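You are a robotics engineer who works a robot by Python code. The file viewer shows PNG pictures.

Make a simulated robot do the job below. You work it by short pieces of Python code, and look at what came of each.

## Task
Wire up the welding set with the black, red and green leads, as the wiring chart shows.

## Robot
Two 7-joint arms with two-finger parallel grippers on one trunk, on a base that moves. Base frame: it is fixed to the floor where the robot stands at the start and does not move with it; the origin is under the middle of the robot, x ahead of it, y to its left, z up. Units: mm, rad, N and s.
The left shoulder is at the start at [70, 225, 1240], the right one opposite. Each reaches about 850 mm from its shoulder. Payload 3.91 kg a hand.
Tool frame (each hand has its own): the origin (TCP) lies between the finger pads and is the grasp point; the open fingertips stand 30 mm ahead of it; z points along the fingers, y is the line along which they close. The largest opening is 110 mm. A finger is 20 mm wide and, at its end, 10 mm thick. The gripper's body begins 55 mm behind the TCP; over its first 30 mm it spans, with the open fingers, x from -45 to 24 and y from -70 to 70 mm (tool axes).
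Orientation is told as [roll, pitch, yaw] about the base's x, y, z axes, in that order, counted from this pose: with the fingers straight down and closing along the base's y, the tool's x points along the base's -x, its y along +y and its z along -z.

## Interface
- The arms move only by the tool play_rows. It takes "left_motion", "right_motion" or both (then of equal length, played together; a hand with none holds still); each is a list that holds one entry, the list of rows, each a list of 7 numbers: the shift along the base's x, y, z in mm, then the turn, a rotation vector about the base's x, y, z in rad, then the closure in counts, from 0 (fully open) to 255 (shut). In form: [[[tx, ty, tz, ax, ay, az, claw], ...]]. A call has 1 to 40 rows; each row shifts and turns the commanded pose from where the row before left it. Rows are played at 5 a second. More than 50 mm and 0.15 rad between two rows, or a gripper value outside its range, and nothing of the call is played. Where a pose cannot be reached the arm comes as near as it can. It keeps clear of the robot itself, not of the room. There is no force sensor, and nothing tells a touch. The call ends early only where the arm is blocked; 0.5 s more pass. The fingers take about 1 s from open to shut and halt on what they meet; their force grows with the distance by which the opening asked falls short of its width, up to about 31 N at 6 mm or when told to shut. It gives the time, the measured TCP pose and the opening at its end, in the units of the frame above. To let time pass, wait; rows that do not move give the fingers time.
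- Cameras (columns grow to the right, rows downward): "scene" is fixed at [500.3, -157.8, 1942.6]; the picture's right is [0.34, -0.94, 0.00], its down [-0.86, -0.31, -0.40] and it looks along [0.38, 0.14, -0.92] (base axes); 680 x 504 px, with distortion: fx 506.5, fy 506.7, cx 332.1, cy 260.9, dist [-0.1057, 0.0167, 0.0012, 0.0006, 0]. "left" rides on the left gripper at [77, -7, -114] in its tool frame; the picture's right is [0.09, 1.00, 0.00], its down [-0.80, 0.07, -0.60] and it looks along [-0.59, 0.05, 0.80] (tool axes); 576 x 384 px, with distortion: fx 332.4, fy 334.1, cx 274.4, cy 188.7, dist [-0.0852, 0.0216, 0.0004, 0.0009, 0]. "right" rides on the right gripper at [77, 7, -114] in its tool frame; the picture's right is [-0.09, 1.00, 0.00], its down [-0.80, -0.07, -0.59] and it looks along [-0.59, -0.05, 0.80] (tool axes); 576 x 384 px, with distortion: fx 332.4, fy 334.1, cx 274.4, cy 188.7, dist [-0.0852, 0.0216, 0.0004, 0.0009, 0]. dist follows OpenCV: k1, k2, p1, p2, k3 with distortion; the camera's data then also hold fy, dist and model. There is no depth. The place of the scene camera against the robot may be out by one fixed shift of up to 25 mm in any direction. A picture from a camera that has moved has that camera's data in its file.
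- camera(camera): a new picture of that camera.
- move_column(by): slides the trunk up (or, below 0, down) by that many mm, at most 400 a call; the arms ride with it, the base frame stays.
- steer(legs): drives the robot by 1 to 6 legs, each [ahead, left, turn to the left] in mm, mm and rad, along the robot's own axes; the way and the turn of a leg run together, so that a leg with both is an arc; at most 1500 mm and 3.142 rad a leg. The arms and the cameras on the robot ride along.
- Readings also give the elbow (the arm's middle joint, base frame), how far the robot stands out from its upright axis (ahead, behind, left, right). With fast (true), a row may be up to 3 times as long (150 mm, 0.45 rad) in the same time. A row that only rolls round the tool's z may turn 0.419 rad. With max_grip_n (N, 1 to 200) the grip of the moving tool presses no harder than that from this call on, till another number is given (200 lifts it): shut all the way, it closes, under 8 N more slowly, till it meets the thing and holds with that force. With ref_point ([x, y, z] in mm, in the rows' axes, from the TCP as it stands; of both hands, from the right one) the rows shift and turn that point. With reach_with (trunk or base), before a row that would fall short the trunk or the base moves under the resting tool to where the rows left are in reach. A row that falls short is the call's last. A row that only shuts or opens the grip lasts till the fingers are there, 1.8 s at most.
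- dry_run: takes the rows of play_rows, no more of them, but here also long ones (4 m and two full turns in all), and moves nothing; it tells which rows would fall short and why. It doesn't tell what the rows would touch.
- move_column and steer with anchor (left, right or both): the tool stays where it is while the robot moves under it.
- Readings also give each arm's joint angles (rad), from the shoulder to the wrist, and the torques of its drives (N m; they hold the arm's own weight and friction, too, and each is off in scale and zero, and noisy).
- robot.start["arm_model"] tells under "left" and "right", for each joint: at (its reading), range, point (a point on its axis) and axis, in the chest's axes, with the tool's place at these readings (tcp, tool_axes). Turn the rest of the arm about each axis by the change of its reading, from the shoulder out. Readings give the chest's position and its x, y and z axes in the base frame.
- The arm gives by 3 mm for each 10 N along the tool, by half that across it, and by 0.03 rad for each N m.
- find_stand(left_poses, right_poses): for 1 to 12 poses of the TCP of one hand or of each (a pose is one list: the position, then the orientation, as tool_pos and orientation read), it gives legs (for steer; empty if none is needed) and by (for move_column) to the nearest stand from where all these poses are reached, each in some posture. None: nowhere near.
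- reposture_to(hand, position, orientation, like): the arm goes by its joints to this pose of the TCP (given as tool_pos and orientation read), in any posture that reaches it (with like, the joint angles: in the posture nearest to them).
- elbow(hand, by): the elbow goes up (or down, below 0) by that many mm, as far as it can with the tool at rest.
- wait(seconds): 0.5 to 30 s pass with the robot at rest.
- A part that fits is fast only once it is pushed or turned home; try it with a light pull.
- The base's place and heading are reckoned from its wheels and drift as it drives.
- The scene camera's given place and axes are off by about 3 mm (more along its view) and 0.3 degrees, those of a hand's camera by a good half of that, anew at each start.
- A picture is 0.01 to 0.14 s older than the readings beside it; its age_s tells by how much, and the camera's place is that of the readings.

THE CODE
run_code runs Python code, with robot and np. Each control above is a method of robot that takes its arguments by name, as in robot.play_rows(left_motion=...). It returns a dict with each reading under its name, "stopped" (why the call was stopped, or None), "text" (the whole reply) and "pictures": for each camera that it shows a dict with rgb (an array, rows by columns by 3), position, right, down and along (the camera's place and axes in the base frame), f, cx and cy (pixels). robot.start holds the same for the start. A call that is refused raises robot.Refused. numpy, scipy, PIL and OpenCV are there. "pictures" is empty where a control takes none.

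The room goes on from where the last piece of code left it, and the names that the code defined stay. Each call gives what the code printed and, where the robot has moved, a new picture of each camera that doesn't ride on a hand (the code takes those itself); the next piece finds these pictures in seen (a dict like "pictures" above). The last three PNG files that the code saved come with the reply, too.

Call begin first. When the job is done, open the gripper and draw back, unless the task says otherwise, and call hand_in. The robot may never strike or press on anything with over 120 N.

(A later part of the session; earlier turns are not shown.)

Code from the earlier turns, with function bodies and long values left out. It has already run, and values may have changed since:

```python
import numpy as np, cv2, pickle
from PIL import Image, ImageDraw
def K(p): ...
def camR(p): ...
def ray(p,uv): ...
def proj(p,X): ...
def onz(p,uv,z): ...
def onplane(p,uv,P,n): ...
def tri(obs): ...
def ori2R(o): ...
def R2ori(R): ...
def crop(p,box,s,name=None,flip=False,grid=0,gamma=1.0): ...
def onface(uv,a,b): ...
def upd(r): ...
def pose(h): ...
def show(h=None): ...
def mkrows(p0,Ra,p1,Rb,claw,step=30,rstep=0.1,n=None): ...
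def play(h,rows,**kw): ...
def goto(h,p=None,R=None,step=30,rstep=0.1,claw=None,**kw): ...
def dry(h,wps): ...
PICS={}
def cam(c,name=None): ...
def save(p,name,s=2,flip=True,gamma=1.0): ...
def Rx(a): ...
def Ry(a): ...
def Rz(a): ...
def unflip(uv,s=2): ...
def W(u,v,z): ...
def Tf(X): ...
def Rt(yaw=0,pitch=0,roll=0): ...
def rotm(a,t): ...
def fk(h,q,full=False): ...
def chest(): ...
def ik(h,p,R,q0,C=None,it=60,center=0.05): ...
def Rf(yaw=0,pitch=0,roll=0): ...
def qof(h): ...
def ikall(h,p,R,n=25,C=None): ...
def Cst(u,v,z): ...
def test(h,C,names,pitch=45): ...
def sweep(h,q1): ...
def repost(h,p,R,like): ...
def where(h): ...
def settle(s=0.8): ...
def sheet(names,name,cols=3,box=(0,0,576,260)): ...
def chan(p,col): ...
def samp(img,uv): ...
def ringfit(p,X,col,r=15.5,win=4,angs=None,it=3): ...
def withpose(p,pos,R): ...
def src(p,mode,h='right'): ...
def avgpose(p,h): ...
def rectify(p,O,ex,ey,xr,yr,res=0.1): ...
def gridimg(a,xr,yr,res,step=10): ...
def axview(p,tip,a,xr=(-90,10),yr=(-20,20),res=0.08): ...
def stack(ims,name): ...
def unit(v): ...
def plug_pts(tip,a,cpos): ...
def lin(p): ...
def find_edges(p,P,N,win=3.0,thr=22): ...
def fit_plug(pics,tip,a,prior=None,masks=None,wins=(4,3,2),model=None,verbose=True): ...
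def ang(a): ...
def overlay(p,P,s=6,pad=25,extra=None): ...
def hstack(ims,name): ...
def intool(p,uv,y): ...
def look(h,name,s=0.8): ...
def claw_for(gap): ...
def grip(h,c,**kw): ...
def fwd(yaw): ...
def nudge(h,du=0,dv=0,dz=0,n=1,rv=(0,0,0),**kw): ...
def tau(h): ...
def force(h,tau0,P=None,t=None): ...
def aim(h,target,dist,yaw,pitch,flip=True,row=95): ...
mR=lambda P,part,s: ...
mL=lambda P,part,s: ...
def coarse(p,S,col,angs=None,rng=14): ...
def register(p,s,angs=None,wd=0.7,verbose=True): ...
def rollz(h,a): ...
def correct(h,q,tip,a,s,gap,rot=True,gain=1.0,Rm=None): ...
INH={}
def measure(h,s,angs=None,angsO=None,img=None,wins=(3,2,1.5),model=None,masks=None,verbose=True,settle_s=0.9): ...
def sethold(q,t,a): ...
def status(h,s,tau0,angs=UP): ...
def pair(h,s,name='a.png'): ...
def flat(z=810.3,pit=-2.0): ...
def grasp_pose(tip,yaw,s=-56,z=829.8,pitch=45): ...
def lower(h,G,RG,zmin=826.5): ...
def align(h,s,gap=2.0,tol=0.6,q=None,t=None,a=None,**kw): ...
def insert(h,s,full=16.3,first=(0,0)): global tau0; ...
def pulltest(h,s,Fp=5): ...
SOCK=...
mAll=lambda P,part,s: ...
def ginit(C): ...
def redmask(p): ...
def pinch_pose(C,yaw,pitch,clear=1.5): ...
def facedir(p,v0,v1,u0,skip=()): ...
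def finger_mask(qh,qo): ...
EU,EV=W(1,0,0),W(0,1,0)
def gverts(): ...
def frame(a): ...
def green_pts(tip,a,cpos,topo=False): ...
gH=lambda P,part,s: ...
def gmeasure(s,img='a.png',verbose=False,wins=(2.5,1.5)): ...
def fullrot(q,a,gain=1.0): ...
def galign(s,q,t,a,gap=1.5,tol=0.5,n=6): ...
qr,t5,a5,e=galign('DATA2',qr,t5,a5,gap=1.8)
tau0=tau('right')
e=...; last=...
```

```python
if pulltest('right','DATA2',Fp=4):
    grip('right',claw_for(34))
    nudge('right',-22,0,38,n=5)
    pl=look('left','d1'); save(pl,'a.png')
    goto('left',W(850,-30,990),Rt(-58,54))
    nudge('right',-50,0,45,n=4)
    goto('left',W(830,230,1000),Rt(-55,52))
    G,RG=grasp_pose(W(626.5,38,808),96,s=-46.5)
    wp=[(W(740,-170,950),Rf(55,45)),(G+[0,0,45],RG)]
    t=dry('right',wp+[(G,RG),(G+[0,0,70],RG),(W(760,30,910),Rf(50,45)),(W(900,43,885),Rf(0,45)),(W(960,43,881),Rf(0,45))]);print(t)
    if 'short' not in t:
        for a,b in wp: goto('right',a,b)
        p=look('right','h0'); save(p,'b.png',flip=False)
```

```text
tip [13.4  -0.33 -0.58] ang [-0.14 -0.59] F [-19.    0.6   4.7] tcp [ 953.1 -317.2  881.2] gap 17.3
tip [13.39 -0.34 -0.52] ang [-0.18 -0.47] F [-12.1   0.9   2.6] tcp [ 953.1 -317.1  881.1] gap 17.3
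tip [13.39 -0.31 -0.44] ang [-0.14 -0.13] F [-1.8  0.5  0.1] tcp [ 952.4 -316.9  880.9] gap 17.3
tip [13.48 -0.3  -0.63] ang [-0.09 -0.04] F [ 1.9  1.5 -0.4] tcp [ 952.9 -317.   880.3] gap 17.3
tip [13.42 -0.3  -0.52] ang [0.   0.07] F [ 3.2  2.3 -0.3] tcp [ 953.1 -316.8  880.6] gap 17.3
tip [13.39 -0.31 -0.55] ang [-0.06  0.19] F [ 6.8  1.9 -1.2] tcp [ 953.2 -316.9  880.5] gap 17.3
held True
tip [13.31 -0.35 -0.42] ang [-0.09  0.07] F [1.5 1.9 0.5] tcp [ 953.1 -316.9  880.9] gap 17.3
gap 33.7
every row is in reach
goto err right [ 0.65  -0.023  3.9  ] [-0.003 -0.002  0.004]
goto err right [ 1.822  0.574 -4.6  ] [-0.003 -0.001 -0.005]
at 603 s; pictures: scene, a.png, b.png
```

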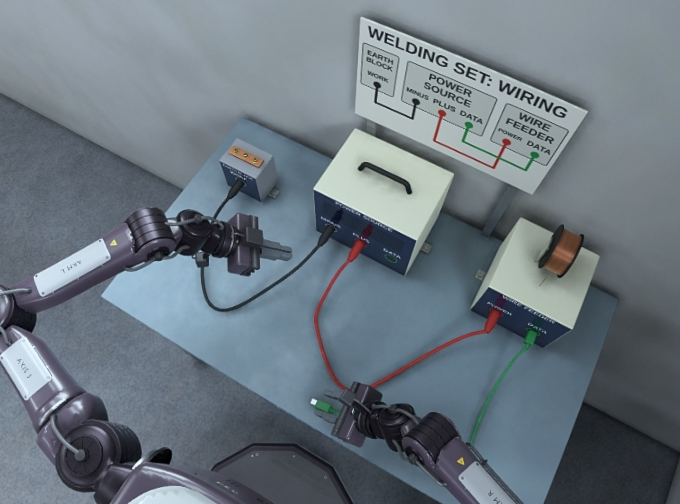

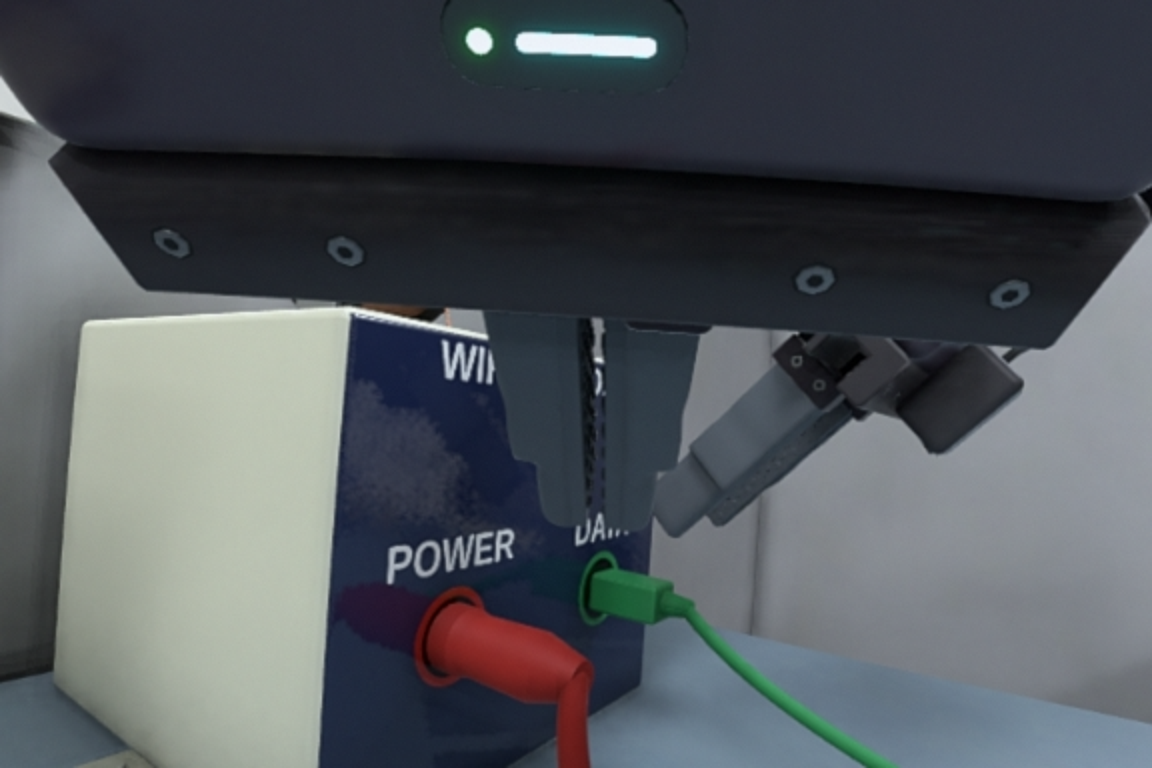

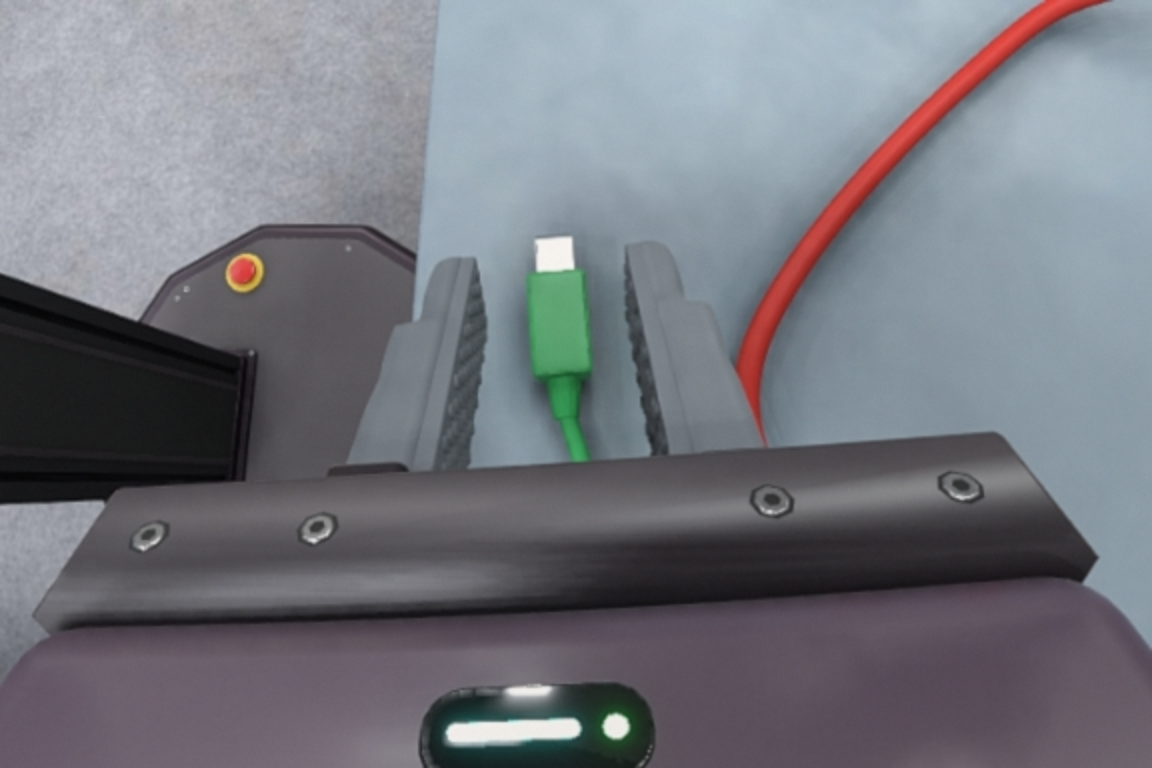

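```python
t0=onz(p,(276.5,118),810); r0=onz(p,(282.5,208),808); t0[2]=808.5
t_,a_=fit_plug([p],t0,unit((t0-r0)*[1,1,0]),model=green_pts,prior=flat(808.5,0),wins=(4,3,2)); print(Tf(t_),ang(a_))
G,RG=grasp_pose(t_,ang(a_)[0],s=-47.5)
lower('right',G,RG,zmin=825); p=look('right','h1')
t1,a1=fit_plug([p],t_,a_,model=green_pts,prior=flat(808.5,0),wins=(3,2,2)); print(Tf(t1),ang(a1),'in tool',p['R'].T@(t1-p['tcp']),p['R'].T@a1)
save(p,'a.png',flip=False)
```

```text
n 100 med|r| 0.55 bias by part [0.42, 0.49, 0.27, 1.22]
[626.544  39.786 808.451] [95.75 -0.  ]
  z 831.6 F [-0.2 -1.3  1.1]
  z 832.2 F [-0.3 -1.   0.9]
  z 829.7 F [-0.2 -0.7  0.7]
  z 829.2 F [-0.1 -1.   0.7]
  z 827.1 F [-0.5  0.1  1.6]
  z 827.2 F [-1.2 -1.9  6. ]
(array([632. ,  -7.2, 827.7]), array([95.67, 44.63, -0.37])) [ 0.  -0.1  0.1]
  n 88 med|r| 0.40 bias by part [0.14, 0.41, 0.33, 1.7]
[627.716  39.761 808.43 ] [95.79 -0.  ] in tool [19.145  0.44  46.82 ] [ 0.711 -0.002  0.704]
at 615 s; pictures: scene, a.png
```

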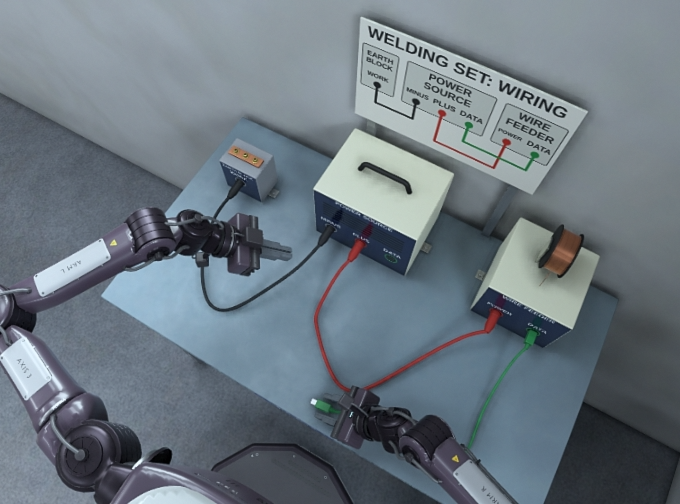

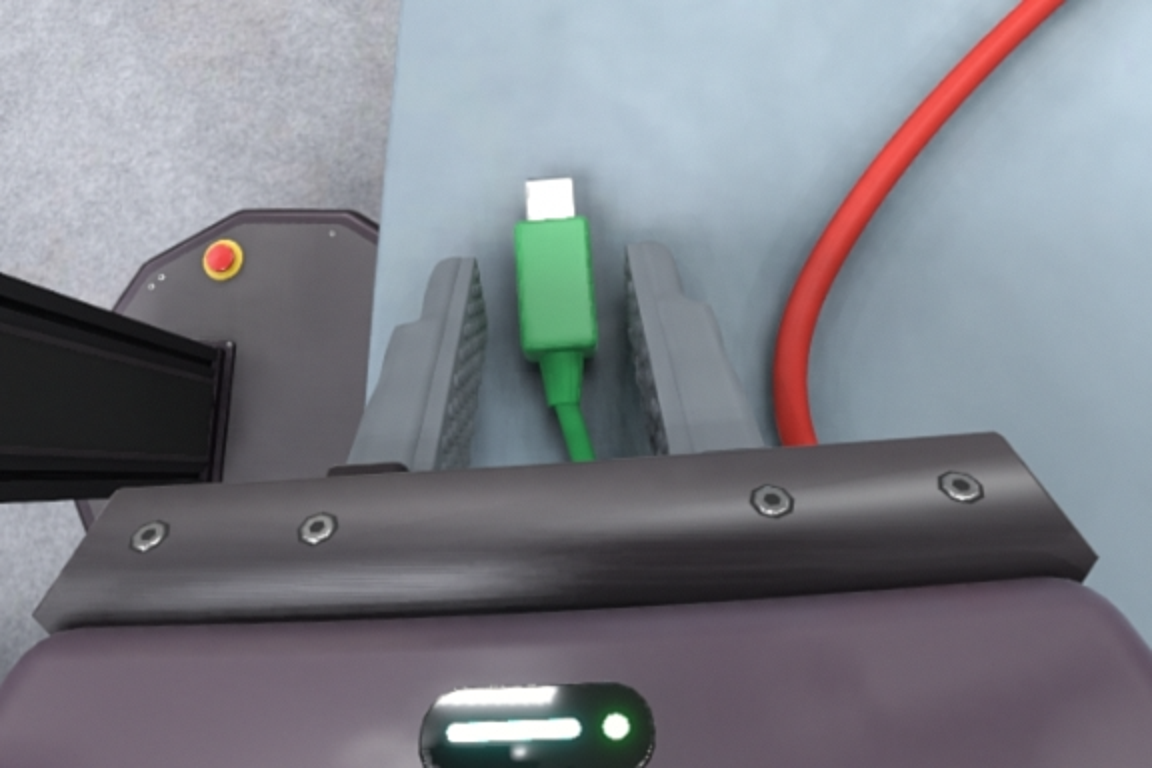

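```python
nudge('right',dz=0.4); grip('right',255); p=look('right','h3')
t3,a3=fit_plug([p],t1,a1,model=green_pts,prior=flat(807.5,0),wins=(3,2,2),masks=[gH]); print(Tf(t3),ang(a3)); sethold(p,t3,a3)
nudge('right',0,0,70,n=6)
goto('right',W(760,10,915),Rf(55,45),step=12,rstep=0.06)
goto('right',W(860,35,900),Rf(10,45),step=12,rstep=0.06)
R=Rf(0,45); P=SOCK['DATA']-30*EU-R@INH['t']; goto('right',P,R,step=10)
p=look('right','i0'); save(p,'a.png',flip=False)
q=register(p,'DATA'); sh=q['position']-p['position']; print(Tf(q['tcp']+q['R']@INH['t']-SOCK['DATA']),Tf(SOCK['DATA']))
SOCK['DATA']=SOCK['DATA']-sh*[1,1,0]
S_=Tf(SOCK['DATA']); facedir(p,S_[1]-40,S_[1]+60,S_[0],skip=[(S_[1]-13,S_[1]+13)])
P,R=aim('left',SOCK['DATA']-10*EU,298,-60,56,flip=False,row=85); print(Tf(P)); print(dry('left',[(P+W(-30,50,20),R),(P,R)]))
```

```text
gap 16.9
  n 35 med|r| 0.59 bias by part [0.18, 0.05, -0.0, None]
[624.865  38.515 807.498] [101.28  -0.  ]
in hand {'t': array([18.139, -0.985, 48.743]), 'a': array([ 0.709, -0.097,  0.699])}
  reg right shift [ 3.72 -0.31  0.24] ring dist - read -2.60 n 72 rms 0.01
[-25.583  -0.256  -0.695] [994.354  38.982 858.   ]
face u 990.5 normal yaw -0.10 deg n 37
[911.453 173.117 934.454]
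every row is in reach
at 628 s; pictures: scene, a.png
```

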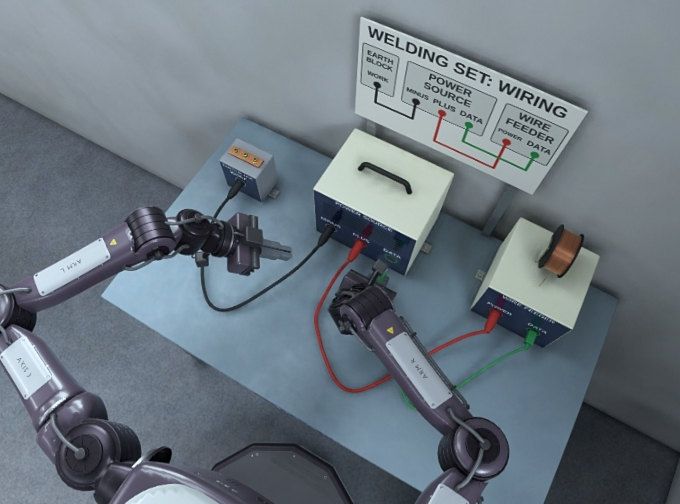

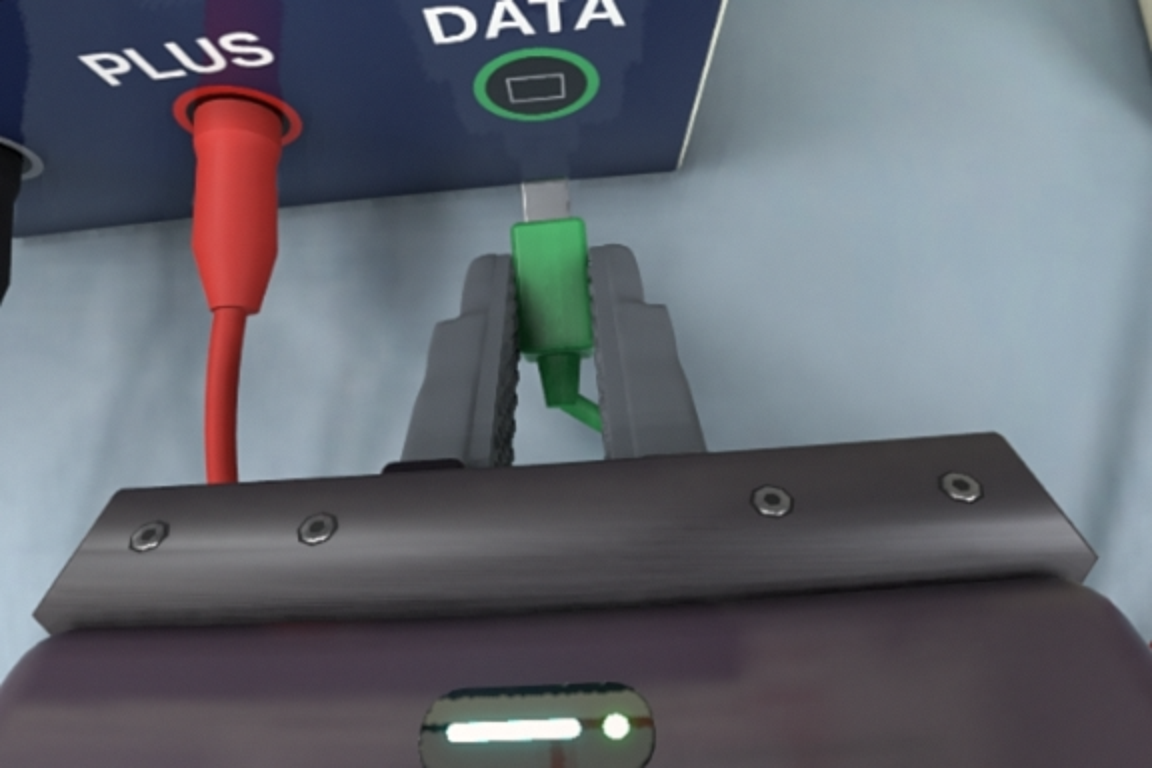

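```python
INH['a']=unit([0.707,0,0.707]); INH['t']=np.array([17.6,-0.3,49.5])
for a,b in [(P+W(-30,50,20),R),(P,R)]: goto('left',a,b)
qr,ql,t5,a5=gmeasure('DATA',verbose=True,wins=(4,3,2,1.5))
```

```text
reg right shift [ 0.36  0.01 -0.29] ring dist - read -0.63 n 72 rms 0.01
  reg left shift [-0.43  0.92 -3.07] ring dist - read 0.64 n 72 rms 0.06
  n 47 med|r| 0.11 bias by part [-0.1, 0.05, -0.11, None]
  n 51 med|r| 0.13 bias by part [-0.05, 0.07, 0.22, None]
pred [-25.02  -0.98  -2.2 ] [-0.11  0.01] FIT [-24.68  -0.73  -2.  ] [0.36 0.28] roll -0.01
at 631 s; pictures: scene, a.png
```

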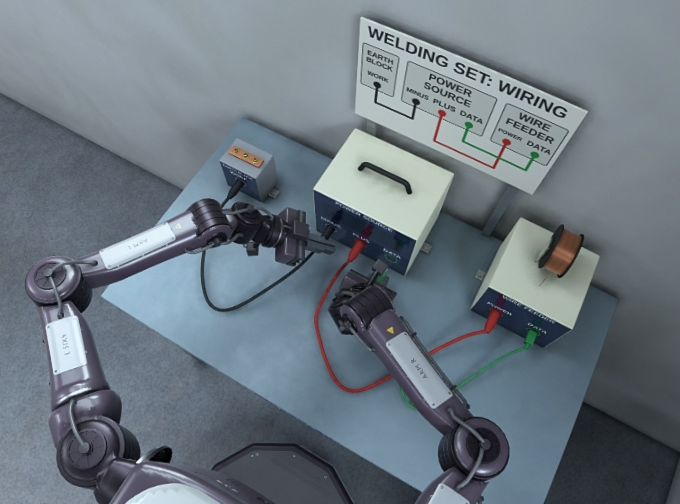

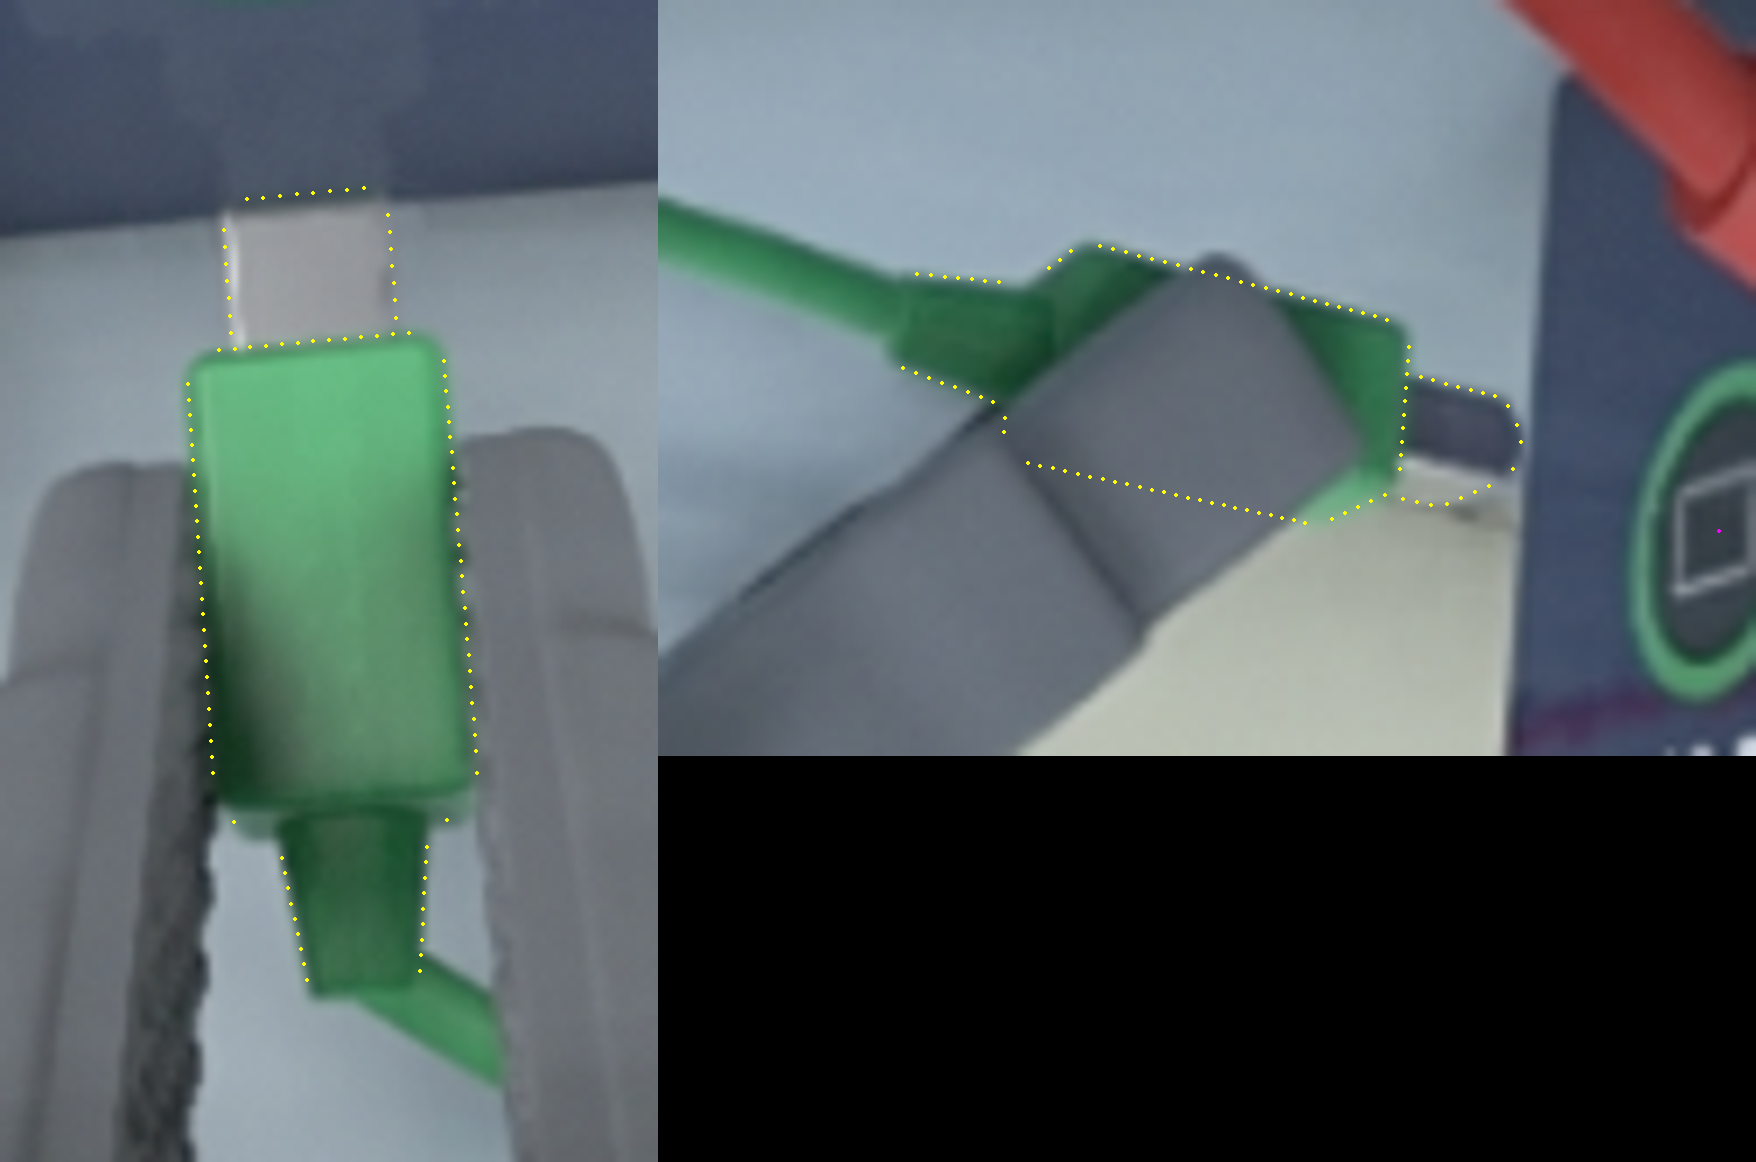

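```python
sethold(qr,t5,a5)
correct('right',qr,t5,a5,'DATA',7.0,Rm=fullrot(qr,a5,0.7))
qr,ql,t5,a5=gmeasure('DATA')
qr,t5,a5,e=galign('DATA',qr,t5,a5,gap=1.8); print(e)
if abs(e[1])<0.7 and abs(e[2])<0.8:
    tau0=tau('right')
    for i in range(6):
        nudge('right',2,*((-0.5*e[1],-0.5*e[2]) if i==0 else (0,0)),n=2); e,F,q=status('right','DATA',tau0)
        if np.linalg.norm(F)>10: break
    pair('right','DATA','b.png')
```

```text
in hand {'t': array([17.979, -0.545, 49.596]), 'a': array([ 0.71 , -0.008,  0.704])}
pred [-8.42 -0.46  1.59] [-0.15  0.11] FIT [-8.32 -0.45  1.26] [-0.16  0.01] roll 0.05
pred [-1.31 -0.11 -0.49] [-0.21  0.02] FIT [-1.42 -0.12 -0.42] [-0.23 -0.11] roll 0.23
[-1.366 -0.115 -0.456]
tip [ 0.52  0.12 -0.74] ang [-0.14 -0.01] F [ 0.1  0.5 -0.2] tcp [943.1  39.4 880. ] gap 16.9
tip [ 2.34  0.56 -0.37] ang [-0.11  0.03] F [-0.8  0.5  0.8] tcp [944.7  38.6 880.5] gap 16.9
tip [ 3.13  0.3  -0.07] ang [-0.18 -0.16] F [-3.3 -0.9  1. ] tcp [945.4  38.2 881.2] gap 16.9
tip [ 5.4   0.31 -0.12] ang [-0.11 -0.09] F [-3.2 -0.7  0.7] tcp [947.6  38.6 880.5] gap 16.9
tip [6.51 0.29 0.14] ang [-0.05 -0.09] F [-5.2 -1.   1.1] tcp [949.1  39.4 881. ] gap 16.9
tip [7.51 0.33 0.08] ang [-0.05 -0.03] F [-9.3 -1.4  3.3] tcp [949.6  39.2 881. ] gap 16.9
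at 643 s; pictures: scene, a.png, b.png
```

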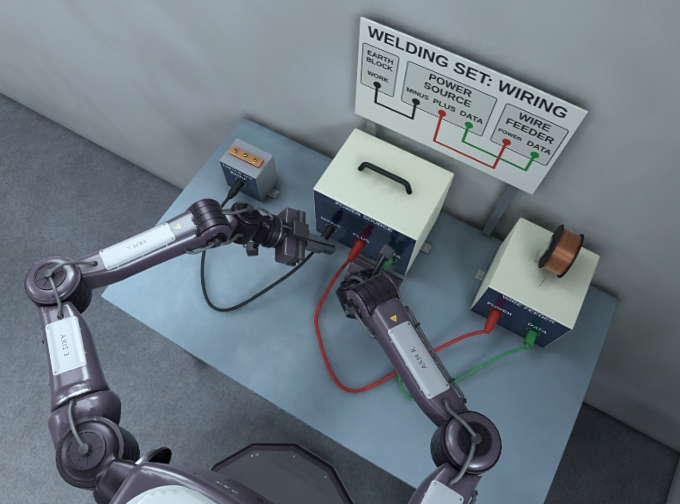

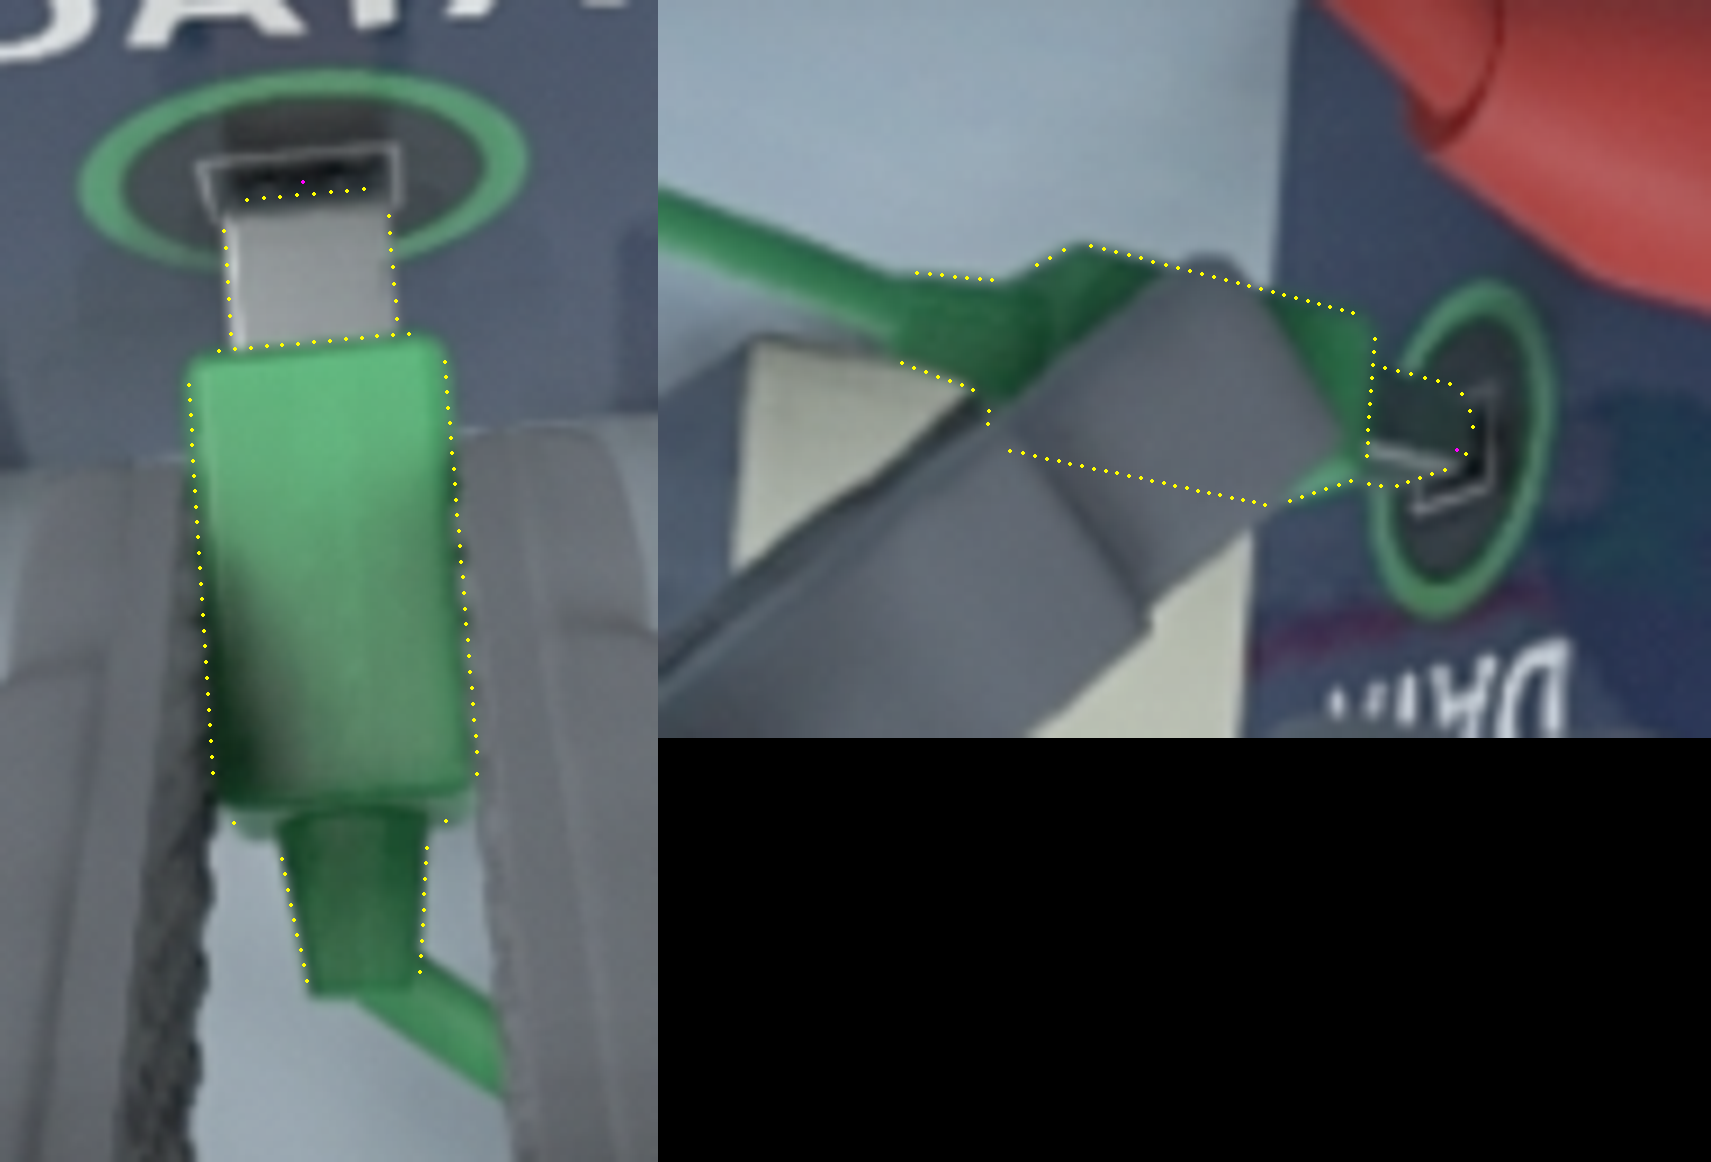

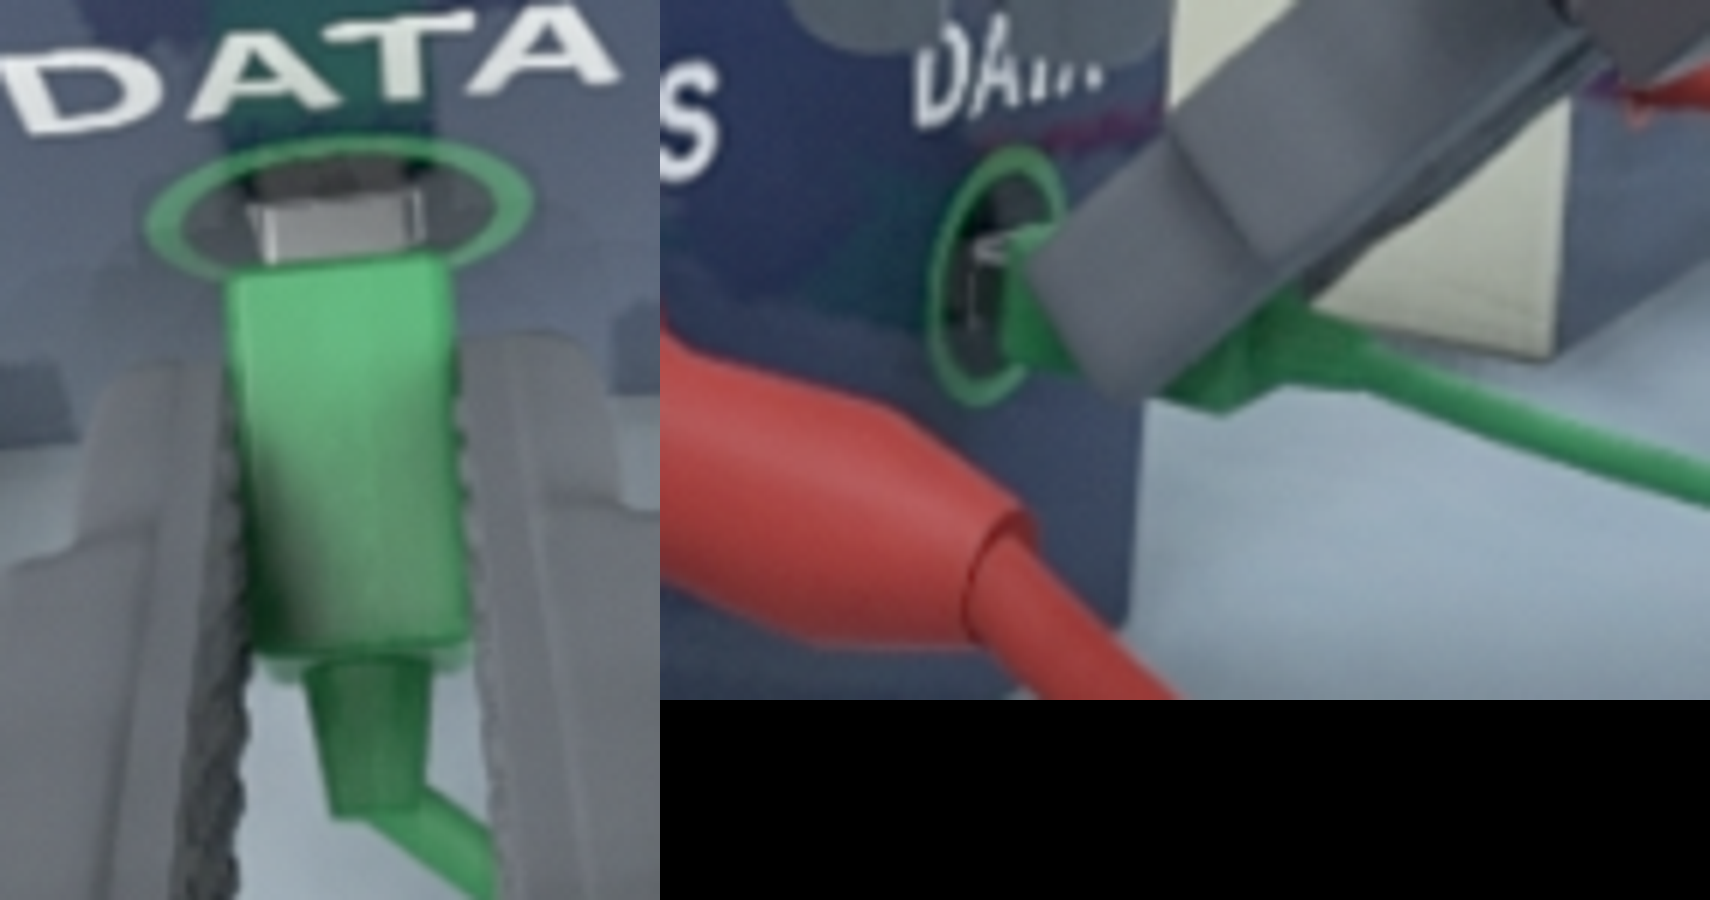

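```python
last=e[0]; home=False
for i in range(12):
    nudge('right',1.5,0,0,n=2); e,F,q=status('right','DATA',tau0)
    if e[0]>12.3 and e[0]-last<0.15 and -F[0]>19: print('home'); home=True; break
    if np.linalg.norm(F)>30: print('limit'); break
    last=e[0]
pair('right','DATA')
if home and pulltest('right','DATA',Fp=4):
    grip('right',claw_for(34))
    nudge('right',-14,0,40,n=5)
    pl=look('left','d1'); save(pl,'b.png')
```

```text
tip [8.12 0.34 0.14] ang [-0.15 -0.1 ] F [-12.6  -2.8   4.3] tcp [950.3  38.7 881.2] gap 16.9
tip [8.53 0.41 0.12] ang [ 0.01 -0.26] F [-13.2  -2.8   4. ] tcp [950.9  39.5 881.6] gap 16.9
tip [ 9.33  0.41 -0.04] ang [-0.03 -0.29] F [-17.4  -3.9   5.1] tcp [952.   39.6 881.3] gap 16.9
tip [12.98  0.35 -0.22] ang [-0.08 -0.21] F [-12.4  -1.9   3.6] tcp [954.6  38.6 880.8] gap 16.9
tip [13.32  0.36 -0.23] ang [-0.   -0.23] F [-13.9  -2.5   3.8] tcp [954.9  38.5 880.9] gap 16.9
tip [13.22  0.38  0.04] ang [-0.02 -0.31] F [-17.6  -4.1   4.8] tcp [955.6  38.6 882. ] gap 16.9
tip [13.25  0.42 -0.01] ang [ 0.02 -0.37] F [-21.6  -6.2   6. ] tcp [955.5  38.7 882.1] gap 16.9
home
tip [13.29  0.42 -0.13] ang [-0.  -0.4] F [-20.4  -5.5   5.3] tcp [956.2  39.2 881.9] gap 16.9
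tip [13.25  0.43 -0.03] ang [ 0.1  -0.23] F [-9.9 -1.4  2.7] tcp [956.3  39.4 881.9] gap 16.9
tip [13.2   0.42  0.06] ang [-0.01  0.04] F [-1.3 -0.5  1.5] tcp [955.6  38.9 881.8] gap 16.9
tip [13.23  0.43 -0.02] ang [-0.02  0.07] F [-1.5 -1.2  2.1] tcp [955.6  38.9 881.7] gap 16.9
tip [13.27  0.39 -0.12] ang [-0.05  0.21] F [0.9 0.2 2. ] tcp [955.5  38.5 881.2] gap 16.9
tip [13.31  0.38 -0.3 ] ang [-0.1   0.38] F [5.4 1.  1.1] tcp [955.8  38.6 880.5] gap 16.9
held True
tip [13.24  0.37 -0.24] ang [-0.1   0.36] F [ 1.  -0.1  2.3] tcp [955.7  38.6 880.5] gap 16.9
gap 33.8
at 663 s; pictures: scene, a.png, b.png
```

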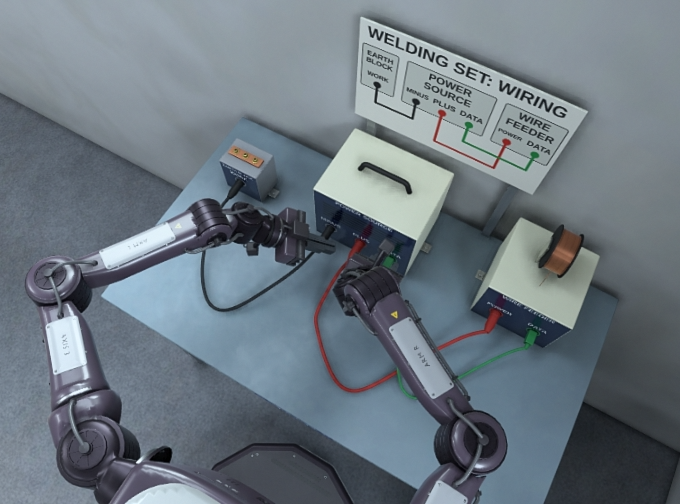

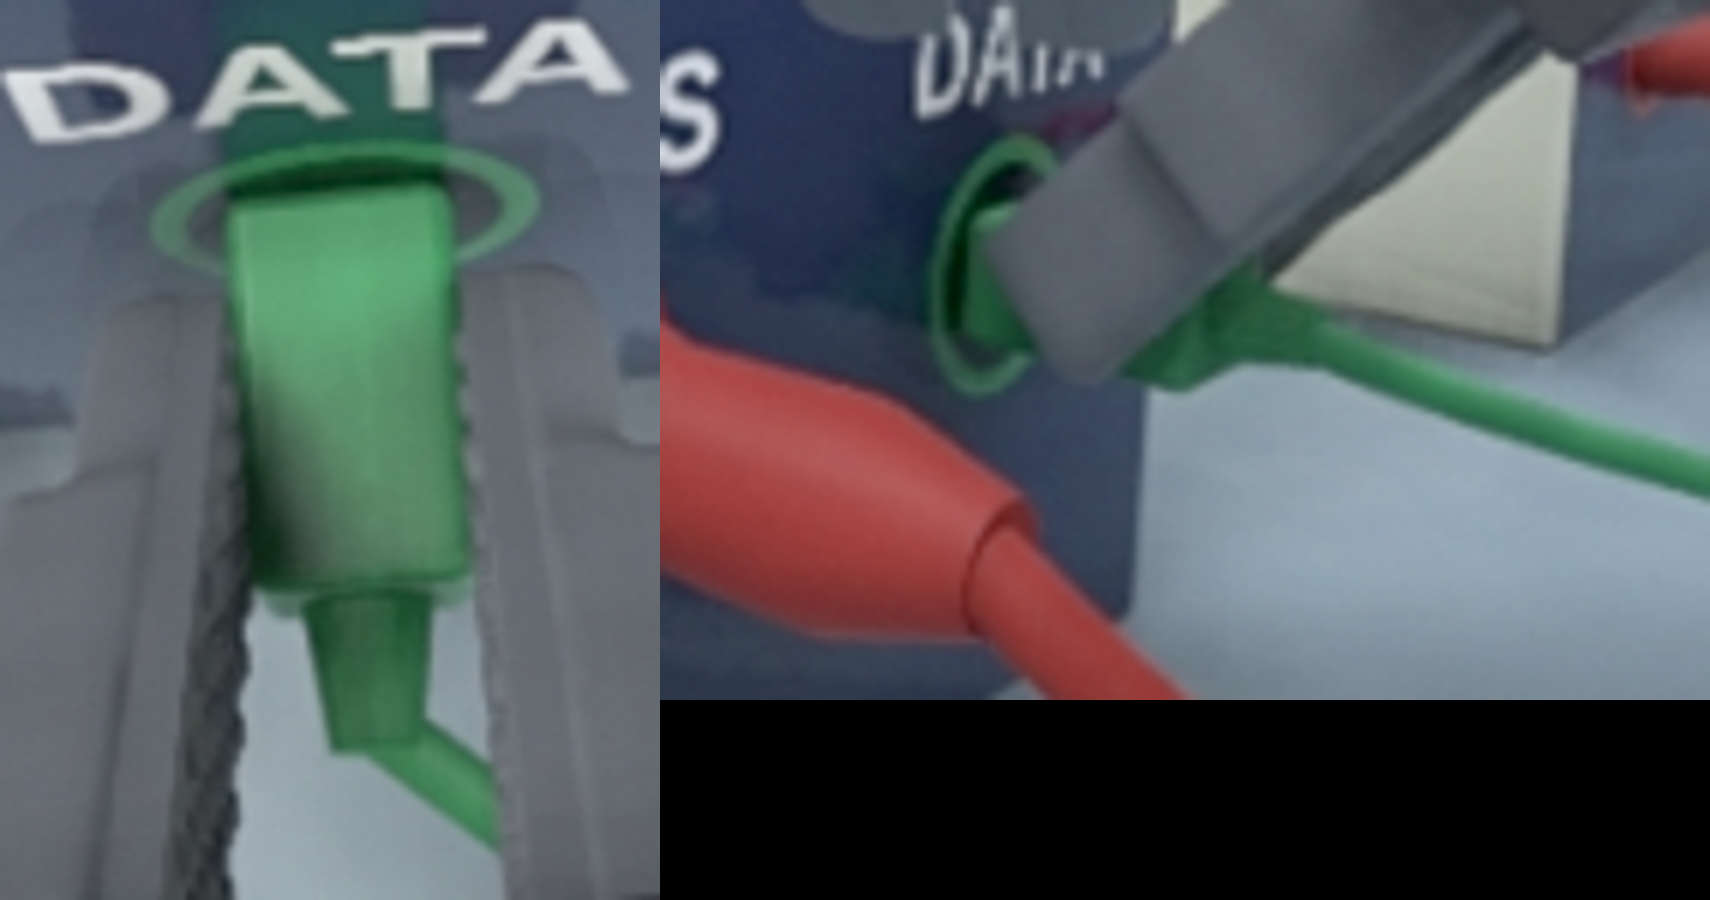

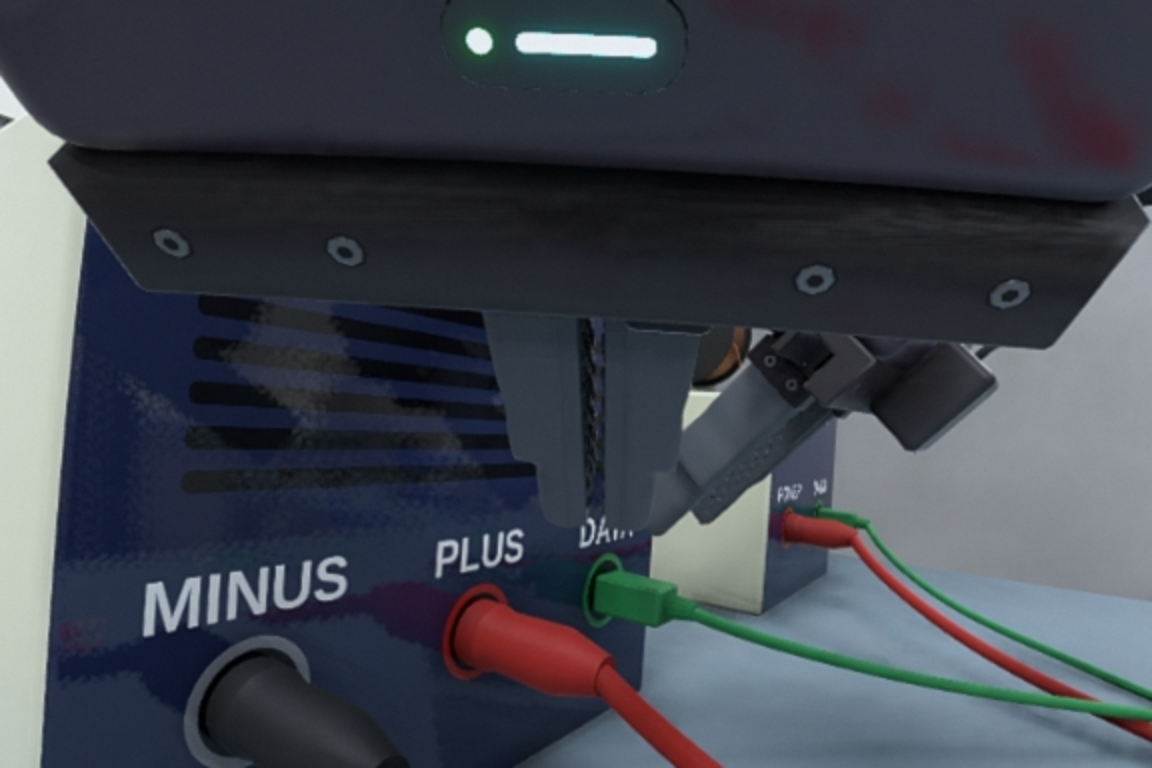

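```python
goto('left',W(840,270,1000),Rt(-55,52))
nudge('right',-35,0,30,n=4)
goto('right',W(915,70,945),Rf(5,45)); grip('right',0); look('right','e0')
goto('right',W(915,-260,945),Rf(0,45)); look('right','e1')
goto('right',W(800,-230,1020),Rf(10,45))
goto('left',W(830,400,1000),Rt(-20,50)); ok=rollz('left',np.pi); print(ok)
if ok:
    grip('left',0)
    wp=[(W(915,440,955),Rf(0,45)),(W(915,170,945),Rf(0,45))]
    t=dry('left',wp);print(t)
    if 'short' not in t:
        goto('left',*wp[0]); look('left','e2'); goto('left',*wp[1]); look('left','e3')
ims=[]
for n,s in [('e2','WORK'),('e3','MINUS'),('e3','PLUS'),('e0','DATA'),('e1','POWER'),('e1','DATA2')]:
    if n in PICS:
        u=proj(PICS[n],SOCK[s])[0]; ims.append(crop(PICS[n],(u[0]-48,u[1]-35,u[0]+48,u[1]+75),6,gamma=0.75))
hstack(ims[:3],'t1.png');hstack(ims[3:],'t2.png');stack([Image.open('t1.png'),Image.open('t2.png')],'a.png')
import os; os.remove('t1.png'); os.remove('t2.png')
```

```text
goto err left [-2.036 -1.981 -2.1  ] [ 0.     0.001 -0.   ]
goto err right [ 3.12  1.55 -1.7 ] [-0.005 -0.005 -0.002]
gap 109.8
goto err right [-1.056  1.967  2.9  ] [-0.001  0.005  0.001]
goto err right [-0.204 -1.351 -2.8  ] [-0.003 -0.007 -0.005]
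goto err left [-3.378 -0.4    3.2  ] [-0.004  0.002  0.007]
True
gap 109.9
every row is in reach
at 686 s; pictures: scene, a.png
```

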